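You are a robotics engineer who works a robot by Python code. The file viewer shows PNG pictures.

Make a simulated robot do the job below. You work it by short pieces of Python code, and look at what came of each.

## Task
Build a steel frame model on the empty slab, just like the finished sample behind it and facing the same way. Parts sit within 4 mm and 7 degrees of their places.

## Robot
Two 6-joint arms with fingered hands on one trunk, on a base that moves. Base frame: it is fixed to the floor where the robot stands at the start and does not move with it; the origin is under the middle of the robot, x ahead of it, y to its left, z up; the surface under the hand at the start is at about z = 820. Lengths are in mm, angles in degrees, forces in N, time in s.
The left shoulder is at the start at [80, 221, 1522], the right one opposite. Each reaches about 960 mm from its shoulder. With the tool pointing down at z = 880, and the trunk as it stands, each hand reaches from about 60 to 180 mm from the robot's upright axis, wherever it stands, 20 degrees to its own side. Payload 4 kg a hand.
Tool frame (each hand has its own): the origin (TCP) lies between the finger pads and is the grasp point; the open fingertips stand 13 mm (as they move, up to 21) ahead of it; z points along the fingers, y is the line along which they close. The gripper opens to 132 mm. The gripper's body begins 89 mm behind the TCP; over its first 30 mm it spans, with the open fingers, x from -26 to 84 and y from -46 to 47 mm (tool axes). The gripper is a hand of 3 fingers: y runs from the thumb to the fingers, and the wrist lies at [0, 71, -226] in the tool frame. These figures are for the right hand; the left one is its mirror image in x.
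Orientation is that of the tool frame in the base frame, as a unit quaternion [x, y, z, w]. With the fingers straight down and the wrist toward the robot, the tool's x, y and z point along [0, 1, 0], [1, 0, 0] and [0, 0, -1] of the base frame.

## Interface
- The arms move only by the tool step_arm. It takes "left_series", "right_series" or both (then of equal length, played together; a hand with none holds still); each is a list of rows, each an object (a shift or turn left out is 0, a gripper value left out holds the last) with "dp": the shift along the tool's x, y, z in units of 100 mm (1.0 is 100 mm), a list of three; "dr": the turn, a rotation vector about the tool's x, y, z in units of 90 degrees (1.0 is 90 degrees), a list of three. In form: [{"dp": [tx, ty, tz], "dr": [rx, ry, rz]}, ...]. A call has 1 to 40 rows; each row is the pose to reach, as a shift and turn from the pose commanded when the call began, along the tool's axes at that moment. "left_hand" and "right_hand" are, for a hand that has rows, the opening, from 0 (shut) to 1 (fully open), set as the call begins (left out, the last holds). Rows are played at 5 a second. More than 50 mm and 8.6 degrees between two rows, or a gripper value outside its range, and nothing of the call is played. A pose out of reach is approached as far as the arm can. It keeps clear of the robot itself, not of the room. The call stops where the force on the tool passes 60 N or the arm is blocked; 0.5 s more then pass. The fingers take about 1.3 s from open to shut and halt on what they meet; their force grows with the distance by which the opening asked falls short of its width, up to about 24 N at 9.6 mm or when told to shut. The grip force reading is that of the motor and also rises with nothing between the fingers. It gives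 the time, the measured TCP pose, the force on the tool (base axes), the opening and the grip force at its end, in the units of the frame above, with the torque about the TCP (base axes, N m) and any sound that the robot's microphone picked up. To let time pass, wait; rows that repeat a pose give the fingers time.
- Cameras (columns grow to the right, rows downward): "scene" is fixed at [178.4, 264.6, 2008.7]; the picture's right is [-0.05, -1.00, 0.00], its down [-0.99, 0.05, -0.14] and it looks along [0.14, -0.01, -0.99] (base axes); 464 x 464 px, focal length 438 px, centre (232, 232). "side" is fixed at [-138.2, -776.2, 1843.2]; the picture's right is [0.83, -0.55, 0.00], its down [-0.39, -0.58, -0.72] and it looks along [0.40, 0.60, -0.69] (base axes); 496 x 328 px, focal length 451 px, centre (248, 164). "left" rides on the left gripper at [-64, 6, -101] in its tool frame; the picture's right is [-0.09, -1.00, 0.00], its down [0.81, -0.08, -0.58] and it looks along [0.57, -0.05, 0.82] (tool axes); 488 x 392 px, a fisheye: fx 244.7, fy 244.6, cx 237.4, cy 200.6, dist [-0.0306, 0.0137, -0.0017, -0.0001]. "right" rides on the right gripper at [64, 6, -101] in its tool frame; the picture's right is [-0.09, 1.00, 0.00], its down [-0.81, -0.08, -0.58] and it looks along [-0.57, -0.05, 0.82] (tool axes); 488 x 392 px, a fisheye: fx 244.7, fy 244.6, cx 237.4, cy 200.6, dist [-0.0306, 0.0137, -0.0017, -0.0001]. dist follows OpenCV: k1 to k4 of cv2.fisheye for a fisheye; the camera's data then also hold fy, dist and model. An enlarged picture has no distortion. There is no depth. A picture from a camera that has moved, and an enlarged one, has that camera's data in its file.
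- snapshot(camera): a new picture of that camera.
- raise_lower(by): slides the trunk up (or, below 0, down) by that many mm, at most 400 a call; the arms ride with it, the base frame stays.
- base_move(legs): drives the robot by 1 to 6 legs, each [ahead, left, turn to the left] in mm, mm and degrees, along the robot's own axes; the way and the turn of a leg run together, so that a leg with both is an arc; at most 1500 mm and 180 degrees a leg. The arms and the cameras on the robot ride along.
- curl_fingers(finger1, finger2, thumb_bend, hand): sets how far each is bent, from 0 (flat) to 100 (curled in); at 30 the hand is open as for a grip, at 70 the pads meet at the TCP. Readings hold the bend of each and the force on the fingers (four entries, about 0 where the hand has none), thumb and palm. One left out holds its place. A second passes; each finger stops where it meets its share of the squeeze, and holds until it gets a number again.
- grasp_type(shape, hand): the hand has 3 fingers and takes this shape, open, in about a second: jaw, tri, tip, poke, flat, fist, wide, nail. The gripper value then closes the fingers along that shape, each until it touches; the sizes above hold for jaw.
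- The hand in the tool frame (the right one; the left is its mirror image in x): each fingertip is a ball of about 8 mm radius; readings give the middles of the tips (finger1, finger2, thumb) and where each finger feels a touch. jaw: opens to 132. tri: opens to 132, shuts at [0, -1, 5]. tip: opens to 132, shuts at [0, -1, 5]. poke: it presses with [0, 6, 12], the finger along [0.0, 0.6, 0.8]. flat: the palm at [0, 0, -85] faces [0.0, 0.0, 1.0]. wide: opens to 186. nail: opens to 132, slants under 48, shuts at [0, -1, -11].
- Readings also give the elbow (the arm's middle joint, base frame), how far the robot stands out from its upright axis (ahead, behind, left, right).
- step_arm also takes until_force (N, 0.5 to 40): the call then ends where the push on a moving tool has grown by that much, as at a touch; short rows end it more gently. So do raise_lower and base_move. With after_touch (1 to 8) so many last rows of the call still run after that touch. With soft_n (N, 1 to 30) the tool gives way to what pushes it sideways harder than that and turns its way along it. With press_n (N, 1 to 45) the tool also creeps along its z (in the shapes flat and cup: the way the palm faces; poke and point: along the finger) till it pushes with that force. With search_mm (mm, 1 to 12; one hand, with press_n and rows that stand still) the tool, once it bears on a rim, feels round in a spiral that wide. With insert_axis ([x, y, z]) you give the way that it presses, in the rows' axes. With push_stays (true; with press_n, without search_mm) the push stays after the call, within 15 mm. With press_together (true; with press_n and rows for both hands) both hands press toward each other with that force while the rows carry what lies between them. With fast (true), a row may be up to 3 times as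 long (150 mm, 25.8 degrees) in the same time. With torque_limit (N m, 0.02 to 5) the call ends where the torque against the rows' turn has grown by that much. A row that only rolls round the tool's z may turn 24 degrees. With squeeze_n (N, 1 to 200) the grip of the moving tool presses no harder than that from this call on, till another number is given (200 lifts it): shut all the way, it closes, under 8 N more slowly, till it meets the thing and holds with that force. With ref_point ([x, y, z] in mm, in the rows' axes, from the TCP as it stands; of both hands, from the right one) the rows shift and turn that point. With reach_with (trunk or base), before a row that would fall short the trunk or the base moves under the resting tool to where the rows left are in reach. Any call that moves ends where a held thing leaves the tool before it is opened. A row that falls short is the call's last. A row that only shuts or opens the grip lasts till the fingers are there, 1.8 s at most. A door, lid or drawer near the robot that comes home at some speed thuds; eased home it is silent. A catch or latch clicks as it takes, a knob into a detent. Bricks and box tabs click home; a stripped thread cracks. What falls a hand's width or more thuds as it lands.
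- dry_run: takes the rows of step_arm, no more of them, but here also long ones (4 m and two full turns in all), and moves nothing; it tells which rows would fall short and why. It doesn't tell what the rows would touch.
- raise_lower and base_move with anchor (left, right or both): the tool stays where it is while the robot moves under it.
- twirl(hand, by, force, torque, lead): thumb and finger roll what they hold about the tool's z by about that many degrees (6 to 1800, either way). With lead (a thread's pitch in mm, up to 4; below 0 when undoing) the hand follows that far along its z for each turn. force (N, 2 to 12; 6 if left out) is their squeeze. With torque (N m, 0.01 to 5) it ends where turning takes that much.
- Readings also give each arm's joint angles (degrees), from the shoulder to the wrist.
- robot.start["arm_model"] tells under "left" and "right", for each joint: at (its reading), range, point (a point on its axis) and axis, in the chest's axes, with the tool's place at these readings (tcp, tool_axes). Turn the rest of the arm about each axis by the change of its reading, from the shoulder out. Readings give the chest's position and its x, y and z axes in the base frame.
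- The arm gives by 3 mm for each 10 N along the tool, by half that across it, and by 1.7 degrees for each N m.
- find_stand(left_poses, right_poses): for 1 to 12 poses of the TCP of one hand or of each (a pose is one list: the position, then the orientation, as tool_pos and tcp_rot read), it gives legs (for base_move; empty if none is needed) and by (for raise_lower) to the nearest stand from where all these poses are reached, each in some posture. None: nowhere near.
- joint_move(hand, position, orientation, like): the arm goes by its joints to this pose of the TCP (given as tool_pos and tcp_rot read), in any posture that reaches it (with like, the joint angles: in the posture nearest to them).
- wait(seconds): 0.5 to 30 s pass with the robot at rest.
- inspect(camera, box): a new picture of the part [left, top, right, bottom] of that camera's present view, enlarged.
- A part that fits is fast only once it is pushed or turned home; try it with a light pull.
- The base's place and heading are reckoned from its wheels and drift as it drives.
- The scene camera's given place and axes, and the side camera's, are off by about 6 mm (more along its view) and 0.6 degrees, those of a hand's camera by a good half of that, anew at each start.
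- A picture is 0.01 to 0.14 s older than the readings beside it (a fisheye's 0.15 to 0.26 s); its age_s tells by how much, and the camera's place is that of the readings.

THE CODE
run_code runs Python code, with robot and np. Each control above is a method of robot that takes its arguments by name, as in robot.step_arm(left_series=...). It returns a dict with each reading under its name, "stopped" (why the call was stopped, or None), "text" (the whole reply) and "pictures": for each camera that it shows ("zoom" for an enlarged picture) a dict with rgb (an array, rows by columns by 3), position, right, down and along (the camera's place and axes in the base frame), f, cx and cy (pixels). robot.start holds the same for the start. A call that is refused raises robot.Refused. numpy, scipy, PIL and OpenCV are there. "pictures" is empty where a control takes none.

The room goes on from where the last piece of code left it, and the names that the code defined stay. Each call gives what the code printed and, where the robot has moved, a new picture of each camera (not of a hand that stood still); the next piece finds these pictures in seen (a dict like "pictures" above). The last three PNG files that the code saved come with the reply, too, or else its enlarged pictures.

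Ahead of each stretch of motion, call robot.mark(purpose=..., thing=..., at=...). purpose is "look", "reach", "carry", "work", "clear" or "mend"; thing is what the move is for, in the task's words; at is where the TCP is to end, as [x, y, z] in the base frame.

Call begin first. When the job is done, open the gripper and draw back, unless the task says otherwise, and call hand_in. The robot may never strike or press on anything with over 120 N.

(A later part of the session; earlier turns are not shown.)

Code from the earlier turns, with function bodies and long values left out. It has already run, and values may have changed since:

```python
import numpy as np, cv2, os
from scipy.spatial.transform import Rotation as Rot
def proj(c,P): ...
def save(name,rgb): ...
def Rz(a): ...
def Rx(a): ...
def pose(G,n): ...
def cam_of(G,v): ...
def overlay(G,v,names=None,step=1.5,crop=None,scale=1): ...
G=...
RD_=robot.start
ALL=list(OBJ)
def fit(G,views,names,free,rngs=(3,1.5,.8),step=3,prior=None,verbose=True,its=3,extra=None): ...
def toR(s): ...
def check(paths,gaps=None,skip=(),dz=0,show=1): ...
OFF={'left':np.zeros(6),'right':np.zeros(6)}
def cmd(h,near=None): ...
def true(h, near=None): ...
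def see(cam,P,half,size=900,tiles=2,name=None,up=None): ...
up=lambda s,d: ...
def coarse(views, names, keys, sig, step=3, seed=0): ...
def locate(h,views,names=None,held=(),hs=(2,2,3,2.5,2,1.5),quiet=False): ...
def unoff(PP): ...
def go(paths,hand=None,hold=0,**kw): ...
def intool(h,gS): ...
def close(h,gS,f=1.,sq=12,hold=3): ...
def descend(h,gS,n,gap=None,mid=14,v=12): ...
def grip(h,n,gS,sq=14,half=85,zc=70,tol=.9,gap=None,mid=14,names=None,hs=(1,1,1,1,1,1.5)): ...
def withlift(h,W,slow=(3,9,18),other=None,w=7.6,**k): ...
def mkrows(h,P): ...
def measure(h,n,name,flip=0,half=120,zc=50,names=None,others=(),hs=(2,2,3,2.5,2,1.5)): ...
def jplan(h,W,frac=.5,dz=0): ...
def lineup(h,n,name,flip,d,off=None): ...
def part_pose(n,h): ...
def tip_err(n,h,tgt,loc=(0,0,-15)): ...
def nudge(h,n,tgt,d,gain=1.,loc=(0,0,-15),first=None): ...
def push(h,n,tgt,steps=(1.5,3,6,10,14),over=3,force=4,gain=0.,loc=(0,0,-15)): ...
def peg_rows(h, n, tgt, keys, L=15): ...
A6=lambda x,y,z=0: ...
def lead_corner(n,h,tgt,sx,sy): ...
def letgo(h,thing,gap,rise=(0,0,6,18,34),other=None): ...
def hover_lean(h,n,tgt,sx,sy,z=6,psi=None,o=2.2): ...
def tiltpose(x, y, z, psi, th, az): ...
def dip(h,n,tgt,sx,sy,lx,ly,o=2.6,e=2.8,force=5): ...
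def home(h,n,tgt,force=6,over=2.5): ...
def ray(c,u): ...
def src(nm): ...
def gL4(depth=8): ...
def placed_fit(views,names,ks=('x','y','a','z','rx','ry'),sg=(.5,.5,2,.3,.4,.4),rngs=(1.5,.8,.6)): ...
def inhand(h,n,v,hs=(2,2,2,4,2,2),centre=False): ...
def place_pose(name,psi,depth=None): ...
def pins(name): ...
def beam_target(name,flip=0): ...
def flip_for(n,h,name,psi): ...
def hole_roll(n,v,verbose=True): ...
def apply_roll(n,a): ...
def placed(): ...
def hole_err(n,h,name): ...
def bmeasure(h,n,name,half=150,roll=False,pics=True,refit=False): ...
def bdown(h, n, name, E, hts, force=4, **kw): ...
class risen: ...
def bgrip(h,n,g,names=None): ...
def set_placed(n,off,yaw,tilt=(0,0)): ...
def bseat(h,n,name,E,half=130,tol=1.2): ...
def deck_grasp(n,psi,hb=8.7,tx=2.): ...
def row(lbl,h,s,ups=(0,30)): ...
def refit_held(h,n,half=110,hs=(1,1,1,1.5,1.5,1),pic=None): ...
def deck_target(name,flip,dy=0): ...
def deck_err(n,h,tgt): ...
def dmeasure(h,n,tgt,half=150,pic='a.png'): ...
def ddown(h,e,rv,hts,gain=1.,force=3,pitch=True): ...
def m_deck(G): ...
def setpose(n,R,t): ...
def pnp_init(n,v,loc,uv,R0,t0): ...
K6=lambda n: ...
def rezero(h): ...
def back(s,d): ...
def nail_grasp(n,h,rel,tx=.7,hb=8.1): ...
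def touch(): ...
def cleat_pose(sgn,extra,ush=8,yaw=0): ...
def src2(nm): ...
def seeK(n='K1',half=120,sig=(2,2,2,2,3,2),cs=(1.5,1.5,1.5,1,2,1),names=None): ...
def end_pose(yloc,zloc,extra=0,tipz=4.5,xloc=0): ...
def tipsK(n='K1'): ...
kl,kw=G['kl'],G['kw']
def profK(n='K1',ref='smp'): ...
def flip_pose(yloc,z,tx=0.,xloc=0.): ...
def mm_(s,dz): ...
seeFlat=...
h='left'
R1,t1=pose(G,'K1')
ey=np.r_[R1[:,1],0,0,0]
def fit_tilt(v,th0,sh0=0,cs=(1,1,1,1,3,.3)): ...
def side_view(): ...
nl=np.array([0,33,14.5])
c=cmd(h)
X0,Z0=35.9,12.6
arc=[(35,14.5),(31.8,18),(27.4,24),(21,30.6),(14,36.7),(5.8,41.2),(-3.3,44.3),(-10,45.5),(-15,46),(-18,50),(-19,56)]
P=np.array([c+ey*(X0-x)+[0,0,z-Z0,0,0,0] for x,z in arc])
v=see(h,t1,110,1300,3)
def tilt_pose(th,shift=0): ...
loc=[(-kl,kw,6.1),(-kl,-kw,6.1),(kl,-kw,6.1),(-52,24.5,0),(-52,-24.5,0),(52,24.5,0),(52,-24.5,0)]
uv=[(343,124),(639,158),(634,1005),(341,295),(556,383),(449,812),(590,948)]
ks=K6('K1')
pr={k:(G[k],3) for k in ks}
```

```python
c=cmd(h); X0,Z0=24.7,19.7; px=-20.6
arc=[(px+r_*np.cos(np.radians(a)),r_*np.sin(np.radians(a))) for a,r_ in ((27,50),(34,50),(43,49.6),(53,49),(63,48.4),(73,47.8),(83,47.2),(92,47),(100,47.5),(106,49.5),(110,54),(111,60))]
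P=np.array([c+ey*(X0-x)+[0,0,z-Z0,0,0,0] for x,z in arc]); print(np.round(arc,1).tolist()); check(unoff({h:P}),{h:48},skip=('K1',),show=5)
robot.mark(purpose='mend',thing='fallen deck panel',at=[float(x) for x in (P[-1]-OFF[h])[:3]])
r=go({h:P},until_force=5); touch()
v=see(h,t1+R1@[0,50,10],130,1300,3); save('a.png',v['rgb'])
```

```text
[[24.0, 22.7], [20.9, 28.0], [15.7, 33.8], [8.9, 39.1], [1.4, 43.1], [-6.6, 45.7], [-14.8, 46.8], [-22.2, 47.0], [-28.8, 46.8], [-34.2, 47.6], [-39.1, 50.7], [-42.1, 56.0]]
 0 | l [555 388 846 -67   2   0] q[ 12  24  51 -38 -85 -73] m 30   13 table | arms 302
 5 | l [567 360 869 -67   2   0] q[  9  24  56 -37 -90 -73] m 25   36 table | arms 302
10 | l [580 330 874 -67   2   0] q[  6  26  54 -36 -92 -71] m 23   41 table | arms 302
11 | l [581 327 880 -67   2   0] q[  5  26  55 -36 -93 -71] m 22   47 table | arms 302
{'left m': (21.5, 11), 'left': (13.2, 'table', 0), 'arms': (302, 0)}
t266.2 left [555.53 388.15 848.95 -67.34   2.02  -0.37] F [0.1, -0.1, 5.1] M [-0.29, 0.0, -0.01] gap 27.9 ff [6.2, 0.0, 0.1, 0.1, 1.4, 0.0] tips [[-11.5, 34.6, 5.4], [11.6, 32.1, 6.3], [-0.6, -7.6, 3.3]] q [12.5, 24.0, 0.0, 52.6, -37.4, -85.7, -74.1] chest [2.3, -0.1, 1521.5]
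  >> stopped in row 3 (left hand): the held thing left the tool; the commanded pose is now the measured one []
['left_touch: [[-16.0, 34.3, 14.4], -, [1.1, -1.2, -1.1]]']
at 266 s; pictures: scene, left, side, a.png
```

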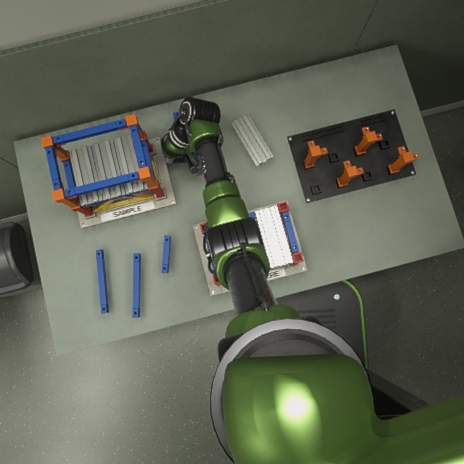

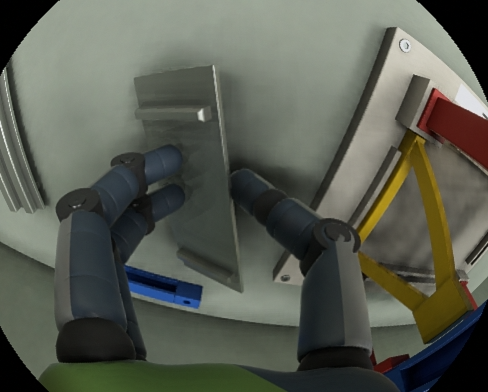

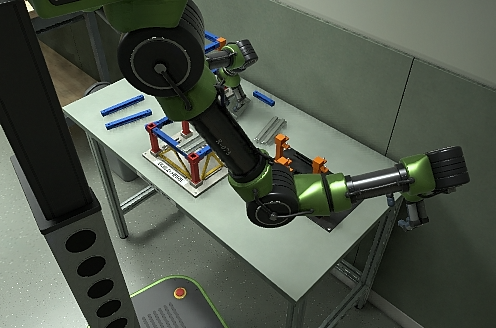

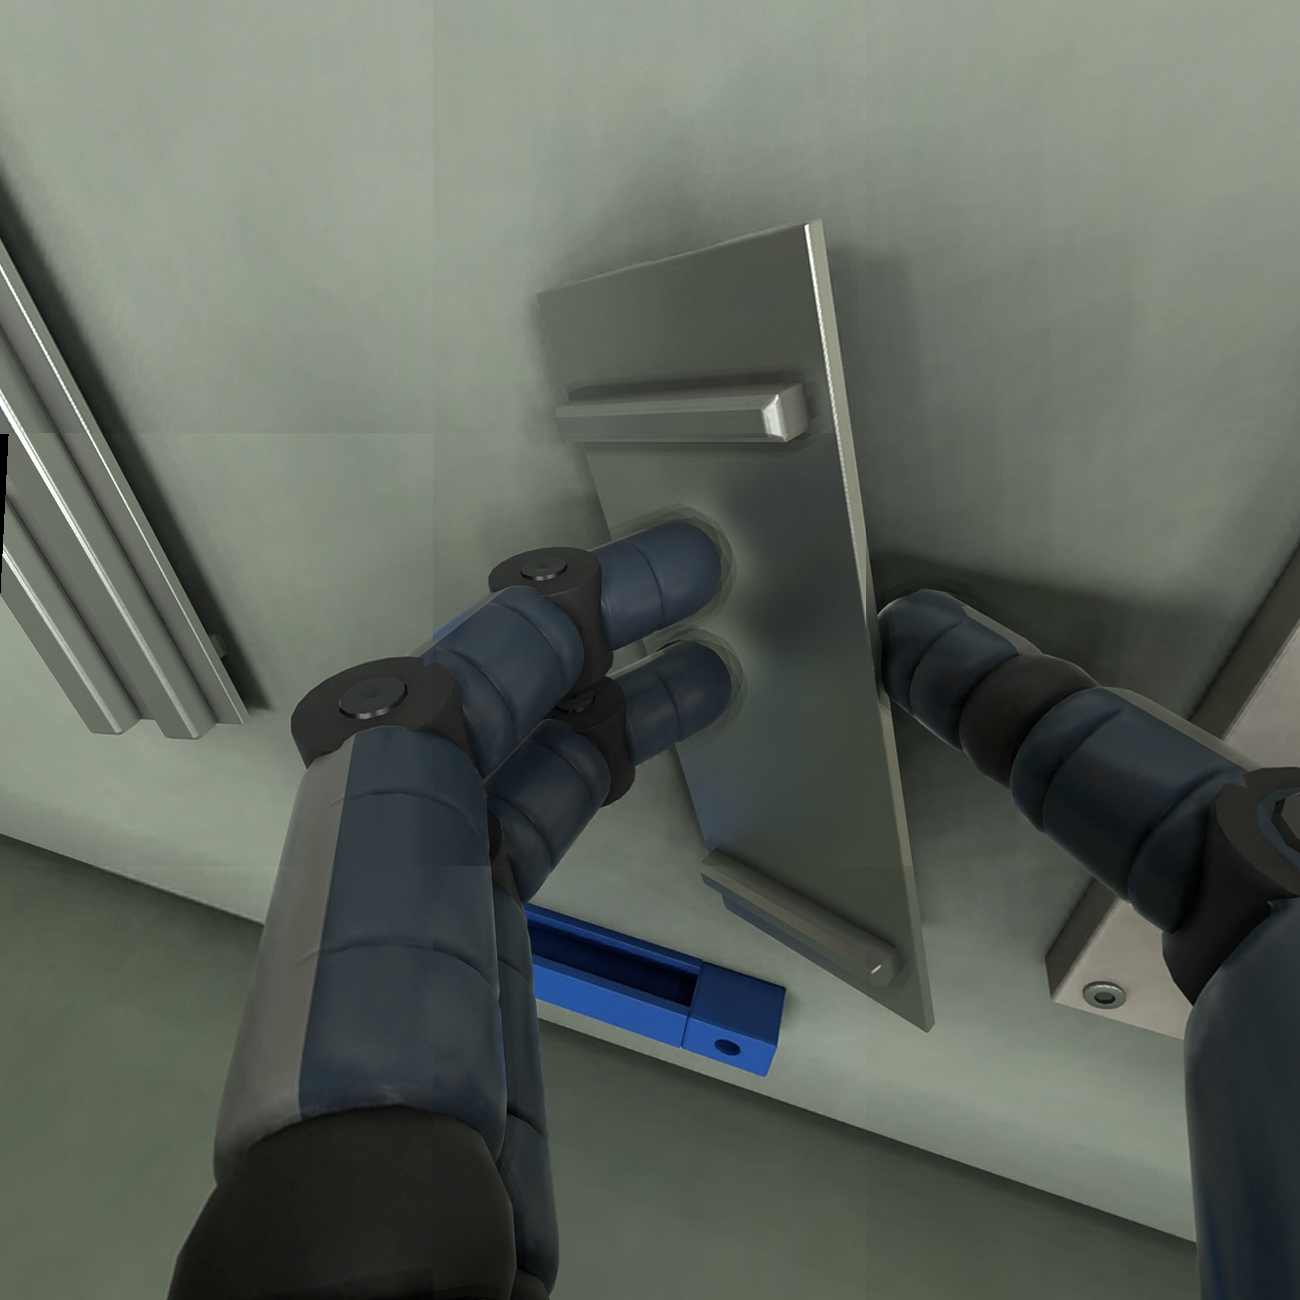

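```python
locate(h,[v],names=['smp','S2','K2']+[x for x in ALL if x[:2]=='s_'])
uv=[(538,294),(806,225),(926,1030),(557,422),(765,418),(702,871),(868,968)]
pnp_init('K1',v,loc,uv,*pose(G,'K1')); ks=K6('K1'); pr={k:(G[k],3) for k in ks}
fit(G,[v],['K1'],ks,rngs=(1,.6,.5),step=1.5,prior=pr,verbose=False); print([round(float(G[k]),2) for k in ks]); save('a.png',overlay(G,v,['K1','smp'],step=4)); side_view(); tipsK(); print(RD_['text']); print(cmd(h))
```

```text
fit n 511 median |e| mm 0.127
left true [556.81 386.86 849.13 -67.48   1.75  -0.27] corr [ 1.24 -1.65  0.06  0.28  0.01 -0.14] read-true [-1.41  1.24 -0.53] cmd-true [-0.06  0.23  1.45  0.15 -0.05 -0.06]
pnp rms px 5.188475019257951
[583.82, 368.65, 21.18, 32.53, -148.46, -0.61]
panel [[-34.9, 1.4], [-33.3, -1.3], [-22.1, -3.4], [10.1, 16.6], [13.3, 27.8]] tips [[-19.9, 24.8], [-17.5, 23.8], [22.3, 25.6]]
[559.47 350.35 844.85] [-30.33  -0.06  -4.57]
[579.86 361.48 843.76] [-7.17  1.99 -4.27]
[553.38 393.55 845.6 ] [-12.23 -34.19  15.71]
time: 266.2
left_tool_pos: [555.4, 388.1, 848.6]
left_tcp_rot: [0.981, 0.196, 0.0, 0.017]
left_force: [0.1, -0.1, 5.1]
left_moment: [-0.29, 0.0, -0.01]
left_finger_gap: 27.9
left_grip_force: 4.3
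left_shape: fingers
left_bend: [54.0, 55.0, 71.0]
left_finger forces: [6.2, 0.0, 0.1, 0.1, 1.4, 0.0]
left_fingertips: [[-11.5, 34.6, 5.4], [11.6, 32.1, 6.3], [-0.6, -7.6, 3.3]]
left_touch: [[-16.0, 34.3, 14.4], -, [1.1, -1.2, -1.1]]
left_joint angles: [12.5, 24.0, 0.0, 52.6, -37.4, -85.7, -74.1]
left_elbow: [263.2, 259.5, 1195.3]
right_tool_pos: [539.6, -401.7, 1011.1]
right_tcp_rot: [0.994, -0.113, 0.0, -0.004]
right_force: [-0.3, 0.8, 0.3]
right_moment: [-0.01, 0.02, -0.02]
right_finger_gap: 42.3
right_grip_force: 0.0
right_shape: nail
right_bend: [61.0, 61.0, 48.0]
right_finger forces: [0.0, 0.1, 0.0, 0.0, 0.0, 0.1]
right_fingertips: [[12.0, 29.8, -11.0], [-11.5, 28.7, -11.2], [0.0, -30.8, -11.5]]
right_joint angles: [29.6, 20.8, 0.0, 84.4, 42.1, -112.2, 87.5]
right_elbow: [226.4, -303.7, 1187.3]
left joints allow a turn about the tool's z of: [80.0, -50.0]
trunk travel left (down, up): [-773.0, 67.0]
robot x, y, heading: [-0.8, 2.2, -0.2]
stands out: [630.0, 290.0, 444.0, 536.0]
chest position: [2.3, -0.1, 1521.5]
chest axes: [[1.0, 0.0, -0.0023], [0.0, 1.0, 0.0007], [0.0023, -0.0007, 1.0]]
stopped in row 3 (left hand): the held thing left the tool; the commanded pose is now the measured one
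[556.76 387.09 850.58 -67.34   1.7   -0.33]
at 266 s; pictures: a.png
```

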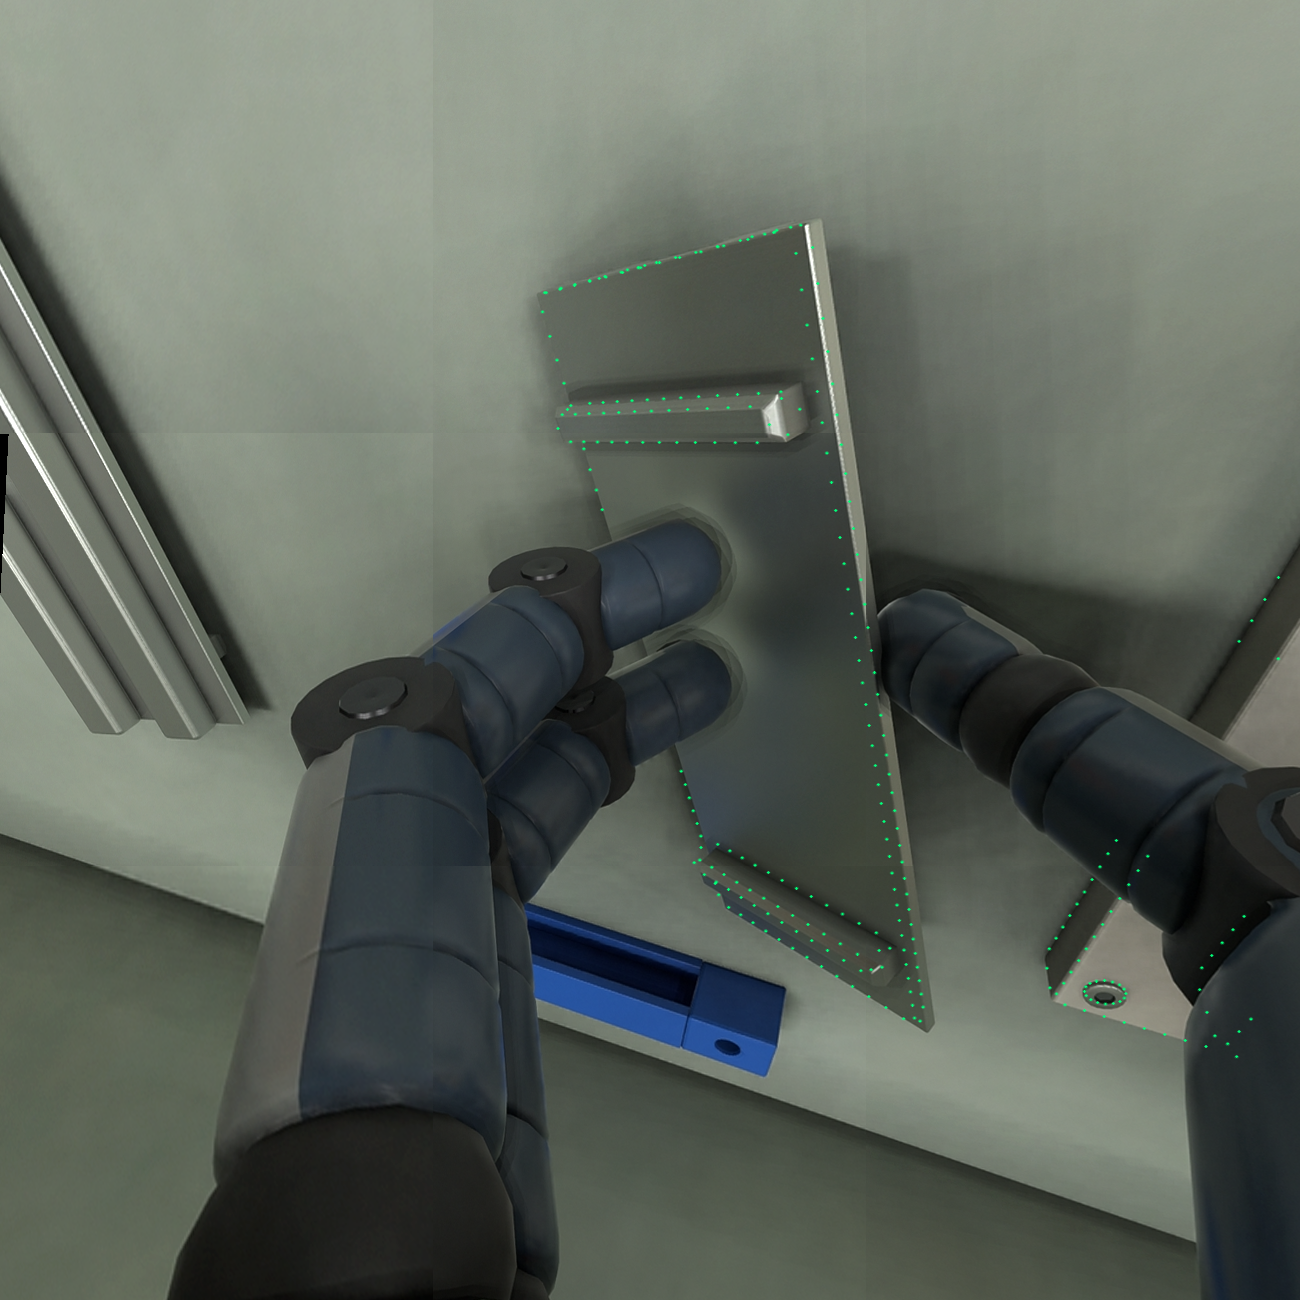

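```python
from scipy.optimize import least_squares
def tp_(x):
    R0=Rz(x[2])@Rx(180); t0=np.array([x[0],x[1],837.]); p0=t0+R0@[0,19.2,17]; f=lambda a:Rot.from_rotvec(np.radians(a)*R0[:,0]).as_matrix()
    a=min(x[3],42.); R=f(a)@R0; t=p0+f(a)@(t0-p0)
    if x[3]>42: p1=t+R@[0,27.8,9.2]; t=p1+f(x[3]-42)@(t-p1); R=f(x[3]-42)@R
    return R,t
cam=cam_of(G,v); L3=np.array(loc[:3]); U3=np.array(uv[:3],float)
f=lambda x:(proj(cam,L3@tp_(x)[0].T+tp_(x)[1])-U3).ravel()
sol=least_squares(f,[575,380,32,33]); print(sol.x,sol.fun)
setpose('K1',*tp_(sol.x)); save('a.png',overlay(G,v,['K1','smp'],step=4)); tipsK()
xf=sol.x.copy(); xf[3]=0; R1,t1=tp_(xf); aK=xf[2]
for dz in (0,-10,-20,-30): print(dz,[mm_(flip_pose(y,z,tx),dz) for y,z,tx in((-7,29,0),(-2,18,2),(0,45,0))])
```

```text
[576.69 379.51  32.42  30.13] [-4.22 -0.1   1.85 -0.97  0.    5.17]
[559.47 350.35 844.85] [-30.17   3.43  -2.57]
[579.86 361.48 843.76] [-6.99  5.3  -2.41]
[553.38 393.55 845.6 ] [-12.16 -31.32  16.72]
0 [np.float64(27.0), np.float64(30.1), np.float64(23.5)]
-10 [np.float64(24.7), np.float64(27.5), np.float64(21.5)]
-20 [np.float64(22.7), np.float64(25.3), np.float64(19.7)]
-30 [np.float64(20.8), np.float64(23.3), np.float64(17.9)]
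at 266 s; pictures: a.png
```

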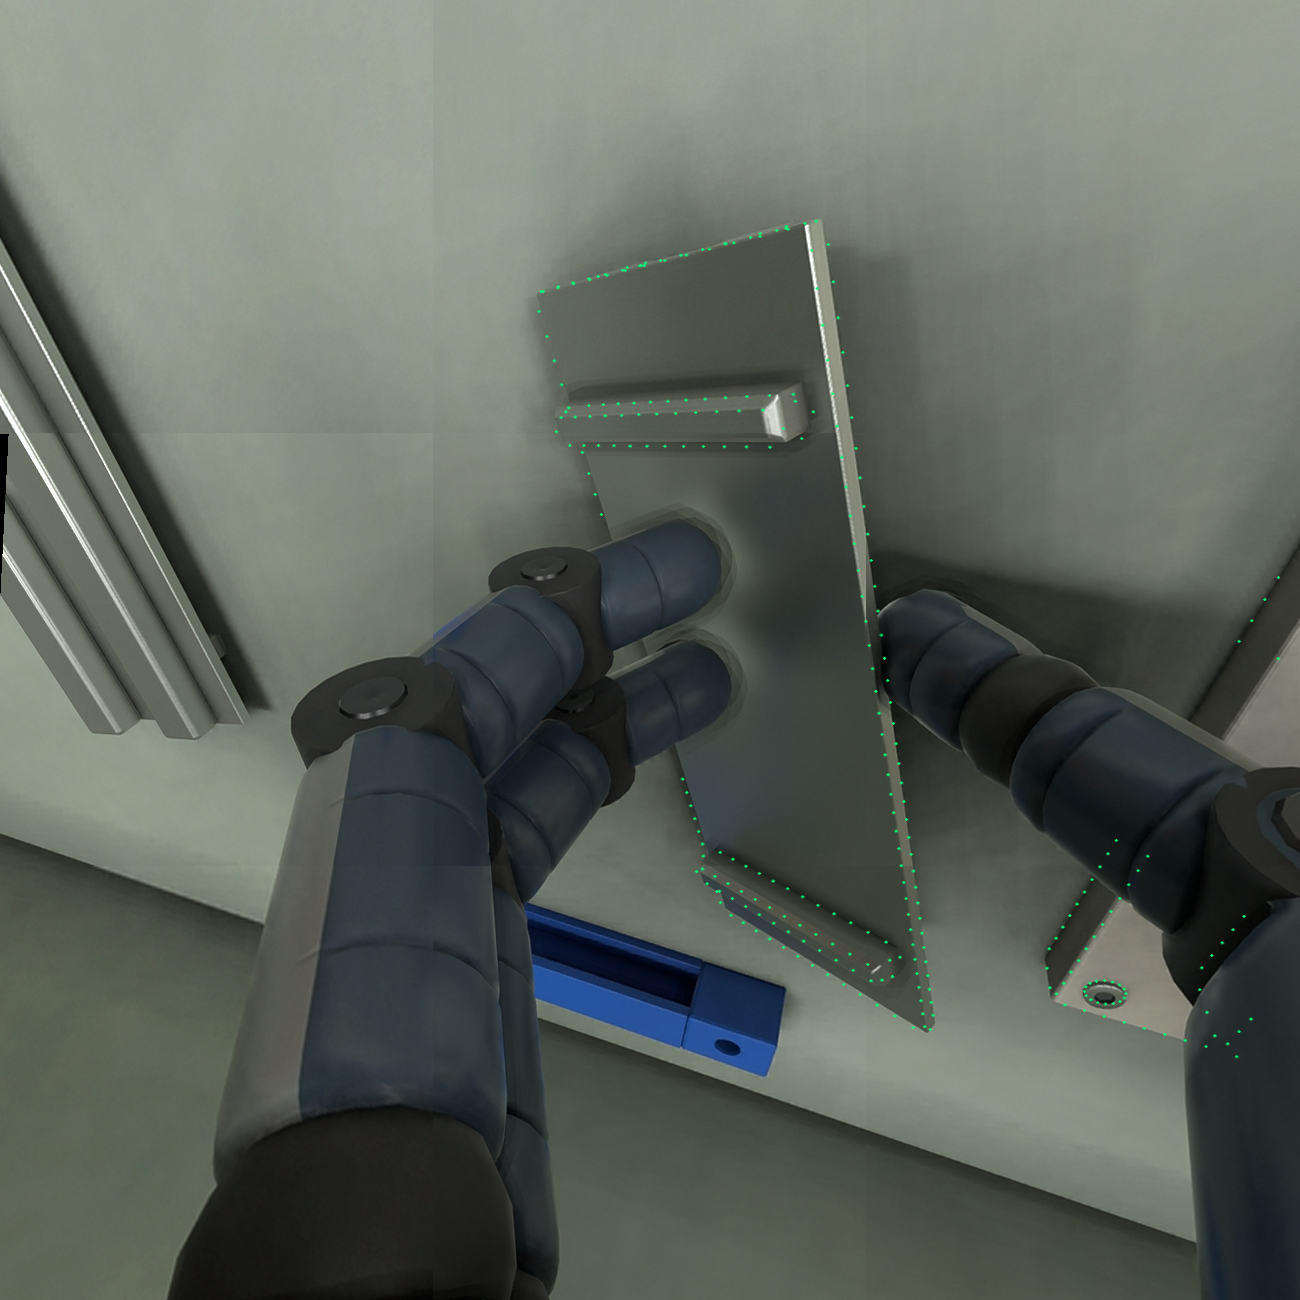

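```python
s=true(h); hv=flip_pose(-6.8,29,0.,0); print(s,hv)
P=np.array([up(s,1.5),up(s,2)]+[s+(hv-s)*f+[0,0,dz,0,0,0] for f,dz in((.1,2),(.35,2),(.65,1.5),(.9,.7),(1,0))])
check({h:P},{h:50},skip=('K1',),show=3)
robot.mark(purpose='mend',thing='fallen deck panel',at=[float(x) for x in hv[:3]])
r=go({h:P+OFF[h]},hand={h:50/(186 if RD_['left_shape']=='wide' else 132)*0+50/186},squeeze_n=8); touch(); print(RD_['left_shape'])
setpose('K1',R1,t1); v=seeFlat(110); tipsK()
```

```text
[556.81 386.86 849.13 -67.48   1.75  -0.27] [573.05 385.25 849.   -57.58   0.     0.  ]
 0 | l [557 387 851 -67   2   0] q[ 12  25  52 -38 -86 -74] m 29   18 table | arms 302
 3 | l [562 386 851 -64   1   0] q[ 12  27  48 -37 -87 -70] m 28   18 table | arms 302
 6 | l [573 385 849 -58   0   0] q[ 11  32  38 -37 -88 -62] m 27   16 table | arms 302
{'left m': (26.9, 5), 'left': (16.0, 'table', 6), 'arms': (302, 0)}
t268.1 left [571.91 386.09 846.24 -57.74   0.35  -0.02] F [0.5, 0.1, 0.6] M [0.0, 0.01, -0.01] gap 50.4 ff [0.5, 0.0, 0.1, 0.0, 0.0, 0.0] tips [[-11.5, 34.6, 5.4], [11.6, 33.1, 4.7], [-0.1, -34.2, 4.9]] q [11.5, 31.2, 0.0, 40.0, -36.8, -87.9, -62.2] chest [3.1, -1.0, 1521.5]
['left_touch: [[-11.3, 34.8, 14.5], -, -]']
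wide
fit n 347 median |e| mm 0.087
left true [572.15 386.56 846.   -57.93   0.23  -0.09] corr [ 0.31  0.52 -0.18  0.06  0.11 -0.19] read-true [ 0.05  1.34 -0.3 ] cmd-true [ 0.85 -1.08  4.45  0.5  -0.28  0.02]
[576.23, 377.41, 16.94, 35.69, 180.0, 0.0]
[580.77 351.11 840.76] [-11.66  24.01  -3.76]
[599.55 364.64 841.42] [11.49 23.97 -4.42]
[553.91 415.46 840.96] [  4.07 -43.93  -3.96]
at 268 s; pictures: scene, left, side, a.png
```

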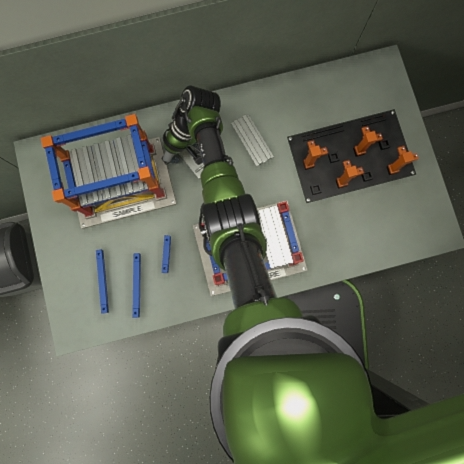

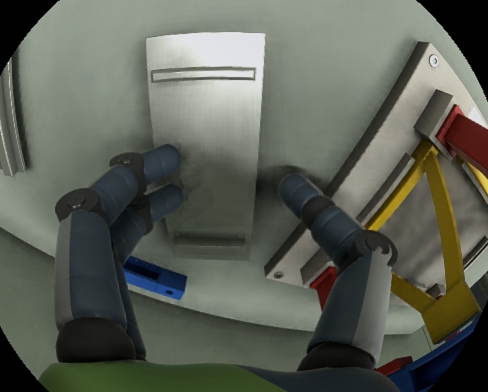

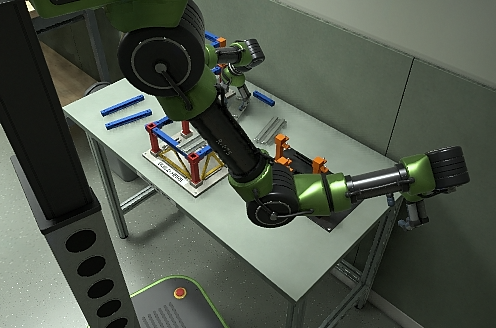

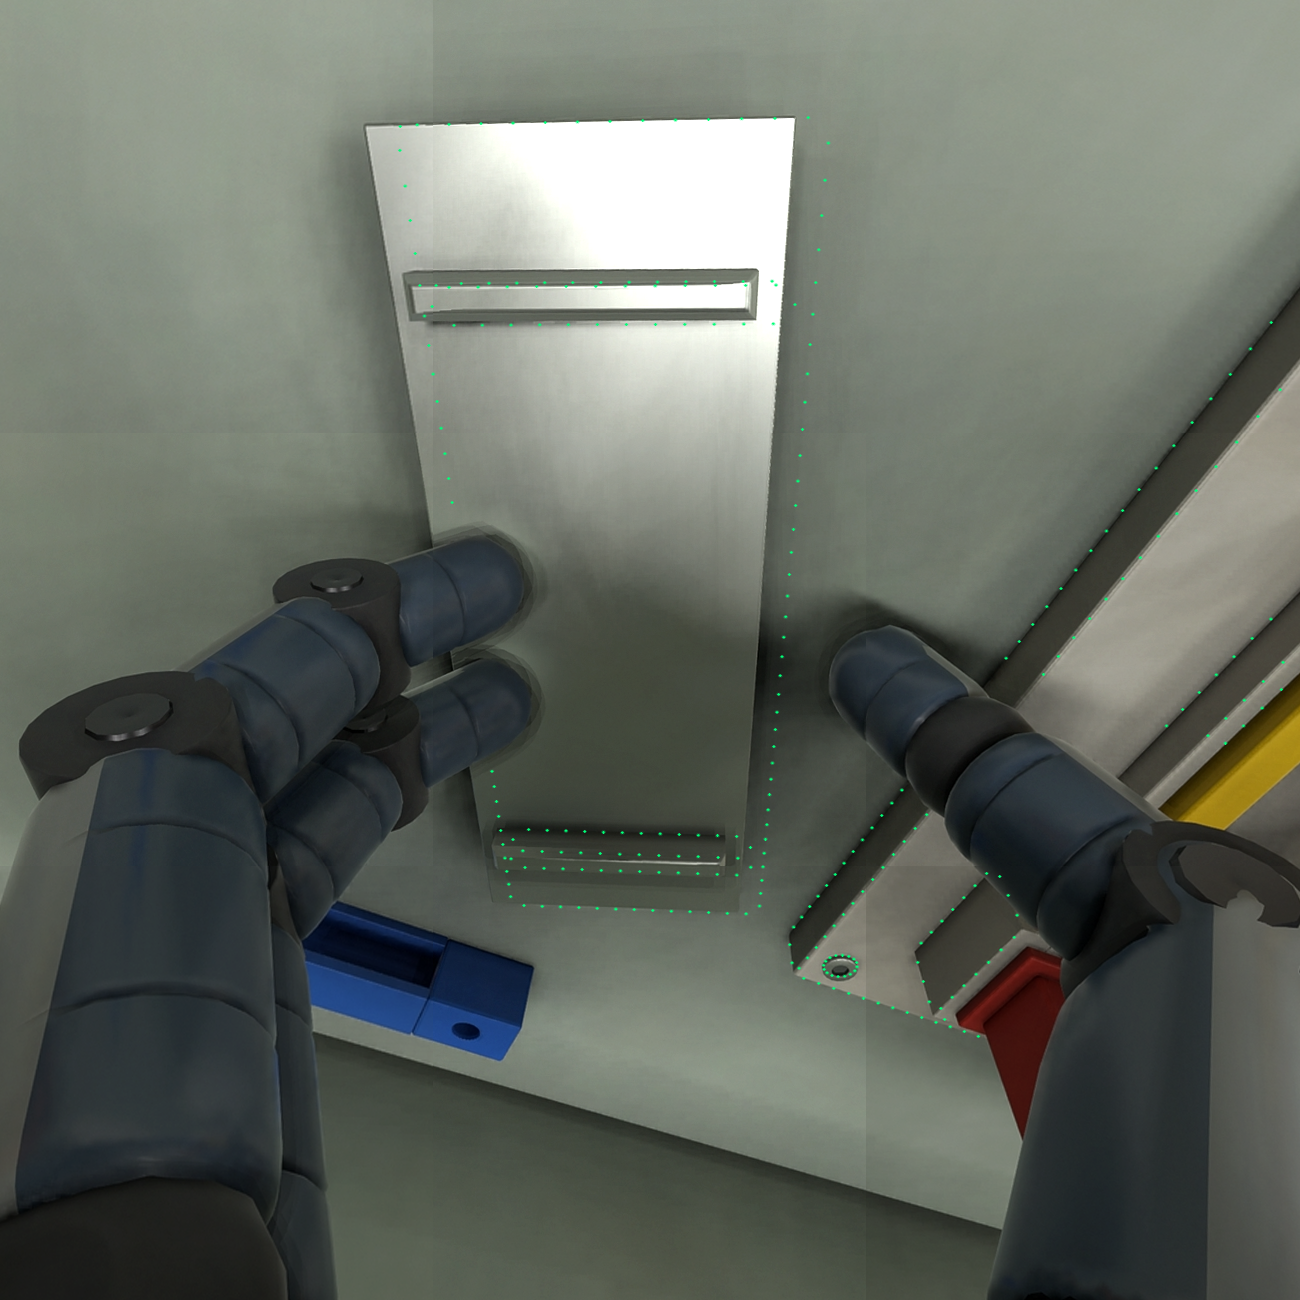

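```python
G['K1.x']+=2.7; G['K1.y']-=3.8
ks=['K1.x','K1.y','K1.a']; coarse([v],['K1'],ks,(2,2,1),step=2); fit(G,[v],['K1'],ks,rngs=(1,.6,.5),step=1.5,verbose=False); print([round(float(G[k]),2) for k in K6('K1')])
save('a.png',overlay(G,v,['K1','smp'],step=4)); tipsK(); R1,t1=pose(G,'K1'); aK=G['K1.a']; print(cmd(h),true(h))
for dz in (0,-10,-20,-30): print(dz,[mm_(flip_pose(y,z,tx),dz) for y,z,tx in((-7,29,0),(-2,18,2),(0,45,0))])
```

```text
[578.79, 373.84, 16.94, 35.64, 180.0, 0.0]
[580.77 351.11 840.76] [-11.64  19.63  -3.76]
[599.55 364.64 841.42] [11.51 19.57 -4.42]
[553.91 415.46 840.96] [  4.03 -48.33  -3.96]
[572.99 385.48 850.45 -57.44  -0.05  -0.06] [572.15 386.56 846.   -57.93   0.23  -0.09]
0 [np.float64(25.6), np.float64(29.0), np.float64(22.1)]
-10 [np.float64(23.3), np.float64(26.3), np.float64(20.0)]
-20 [np.float64(21.1), np.float64(23.9), np.float64(18.1)]
-30 [np.float64(19.2), np.float64(21.8), np.float64(16.3)]
at 268 s; pictures: a.png
```

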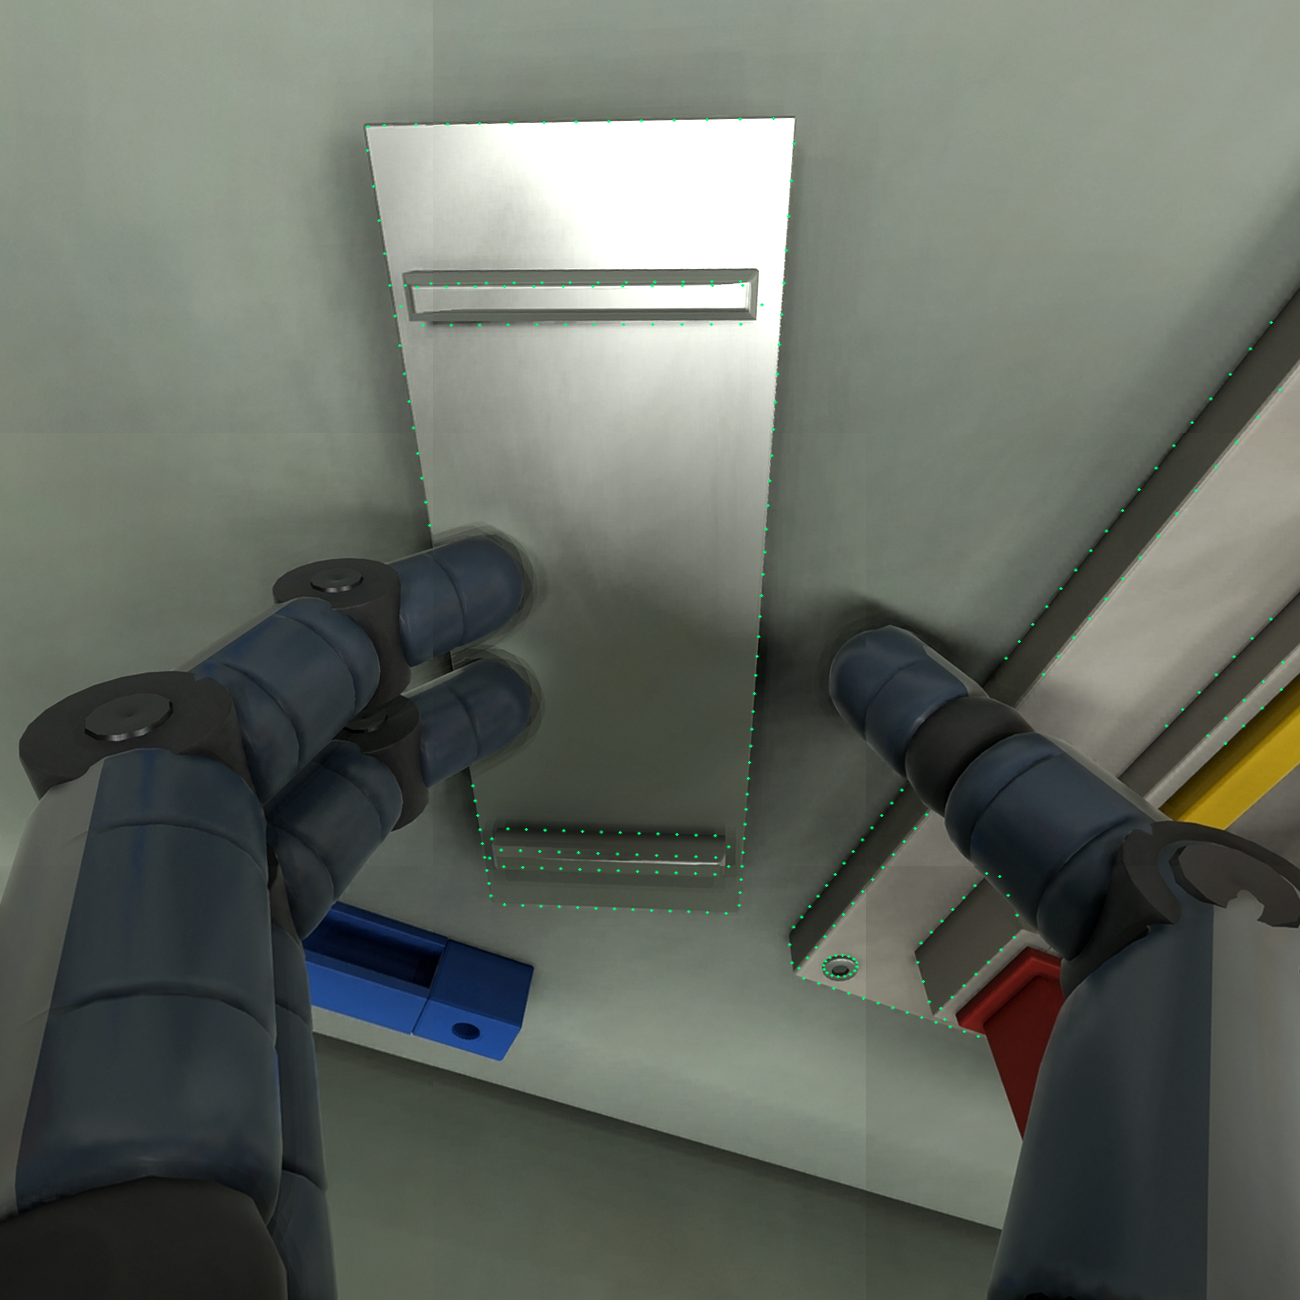

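```python
s=true(h); hv=flip_pose(-7.6,28,0.,-1.5); hv[3]-=1; print(hv)
P=np.array([up(s,3),s+(hv-s)*.3+[0,0,3,0,0,0],s+(hv-s)*.8+[0,0,2,0,0,0],hv])
r=go({h:P+OFF[h]}); touch(); v=seeFlat(110); tipsK()
```

```text
[573.14 379.14 848.   -55.36   0.     0.  ]
t269.3 left [572.65 380.24 847.54 -54.83  -0.27   0.18] F [-0.2, -0.1, 0.5] M [0.02, 0.01, 0.0] gap 49.9 ff [0.0, 0.1, 0.1, 0.0, 0.0, 0.1] tips [[-12.2, 32.8, 5.3], [11.6, 33.1, 4.7], [-0.1, -34.2, 4.9]] q [10.7, 31.7, 0.0, 39.4, -36.1, -90.0, -59.3] chest [3.2, -0.9, 1521.5]
[]
fit n 325 median |e| mm 0.106
left true [572.66 379.78 848.48 -55.12  -0.38   0.07] corr [ 0.06 -0.26  1.05  0.02  0.15 -0.29] read-true [0.44 0.62 1.12] cmd-true [ 1.33 -1.71  3.97  0.26  0.09 -0.05]
[578.93, 373.6, 16.94, 35.75, 180.0, 0.0]
[581.39 345.92 842.95] [-14.17  23.9   -5.95]
[601.09 359.28 843.57] [ 9.62 24.57 -6.57]
[553.01 407.8  843.8 ] [ -1.05 -42.9   -6.8 ]
at 269 s; pictures: scene, left, side, a.png
```

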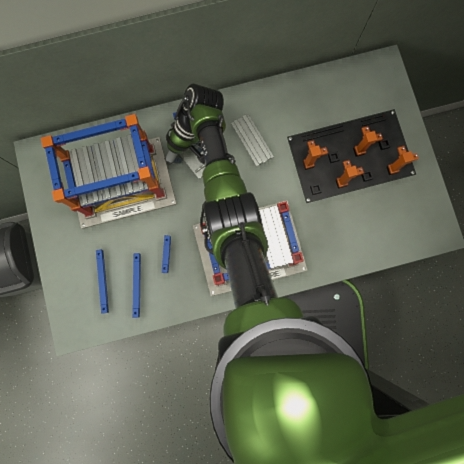

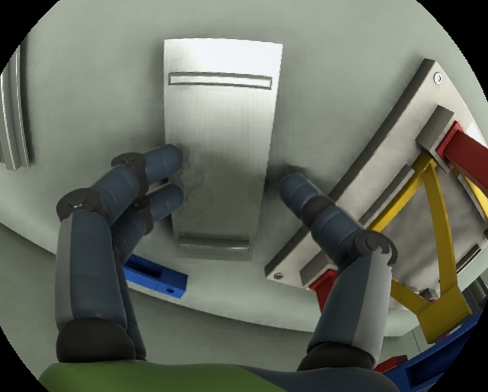

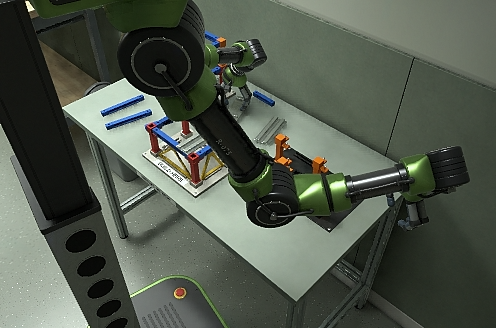

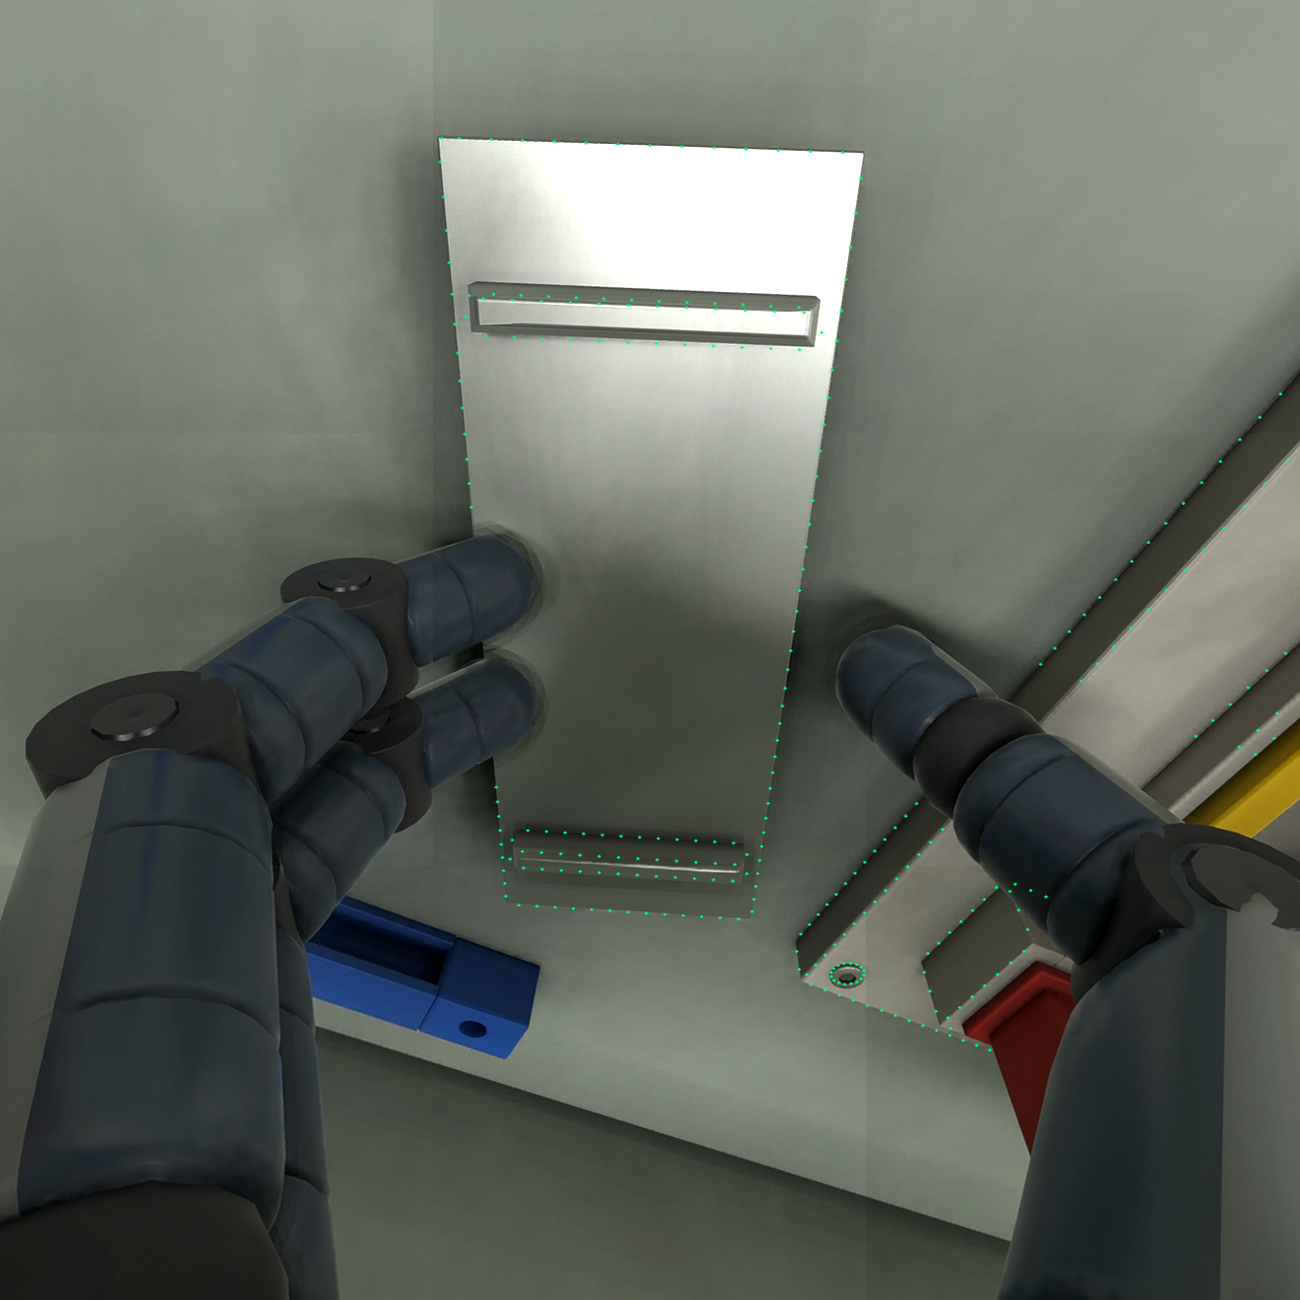

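```python
R1,t1=pose(G,'K1'); aK=G['K1.a']; ey=np.r_[R1[:,1],0,0,0]
c=cmd(h); w=c[:3]+toR(c)@nl; P=[]
for dy,dz,tx in ((1.0,1.3,.3),(1.7,2.6,.6),(3.3,3.8,1.),(4.9,5.2,1.4),(6.2,6.8,1.9),(7.0,8.2,2.3)):
    e=c.copy(); e[4]+=tx; e[:3]=w+R1[:,1]*dy-[0,0,dz]-toR(e)@nl; P.append(e)
r=go({h:np.array(P)},until_force=6); touch()
def side_view():
    piv=t1+R1@[0,19.2,17]; f=lambda w:np.round([-(w-piv)@R1[:,1],w[2]-820],1).tolist(); R,t=pose(G,'K1'); s=true(h)
    print('panel',[f(t+R@[0,y,z]) for y,z in ((27.8,6.1),(27.8,9.2),(19.2,17),(-19.2,17),(-27.8,9.2))],'tips',[f(s[:3]+toR(s)@np.array(tp)) for tp in RD_[h+'_fingertips']])
def lookK(th,sh=0,cs=(1,1,.5,1,3,.3)):
    global v
    v=see(h,t1,110,1300,3); locate(h,[v],names=['smp','S2','K2']+[x for x in ALL if x[:2]=='s_']); fit_tilt(v,th,sh,cs); side_view(); tipsK()
lookK(35)
```

```text
t271.0 left [577.57 373.82 838.84 -54.82   2.09   0.35] F [-0.2, -0.4, 2.2] M [-0.07, -0.03, 0.01] gap 50.9 ff [0.9, 1.5, 0.1, 0.0, 0.0, 0.0] tips [[-11.6, 33.9, 5.1], [11.6, 33.1, 4.7], [-0.1, -34.2, 4.9]] q [10.9, 32.4, 0.0, 36.9, -34.2, -87.4, -58.3] chest [2.7, -1.0, 1521.5]
['left_touch: [[-12.3, 30.0, 12.4], [11.0, 29.5, 12.2], -]']
fit n 293 median |e| mm 0.083
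left true [576.72 373.48 838.83 -54.84   2.13   0.32] corr [-0.86 -0.24  0.03 -0.05  0.   -0.03] read-true [ 0.08  0.22 -0.43] cmd-true [ 1.04 -0.63  4.08 -0.02 -0.11 -0.29]
[585.55, 363.9, 23.76, 35.6, -146.48, -0.7]
panel [[-12.3, 3.4], [-10.6, 0.8], [0.8, -1.0], [32.9, 20.3], [35.7, 31.5]] tips [[-13.6, 14.9], [-13.0, 15.4], [54.4, 12.7]]
[586.88 338.96 834.93] [-13.55  22.37  -4.36]
[605.37 352.99 835.43] [ 9.66 21.72 -4.18]
[557.08 401.23 832.66] [ -1.56 -32.96  35.2 ]
at 271 s; pictures: scene, left, side, a.png
```

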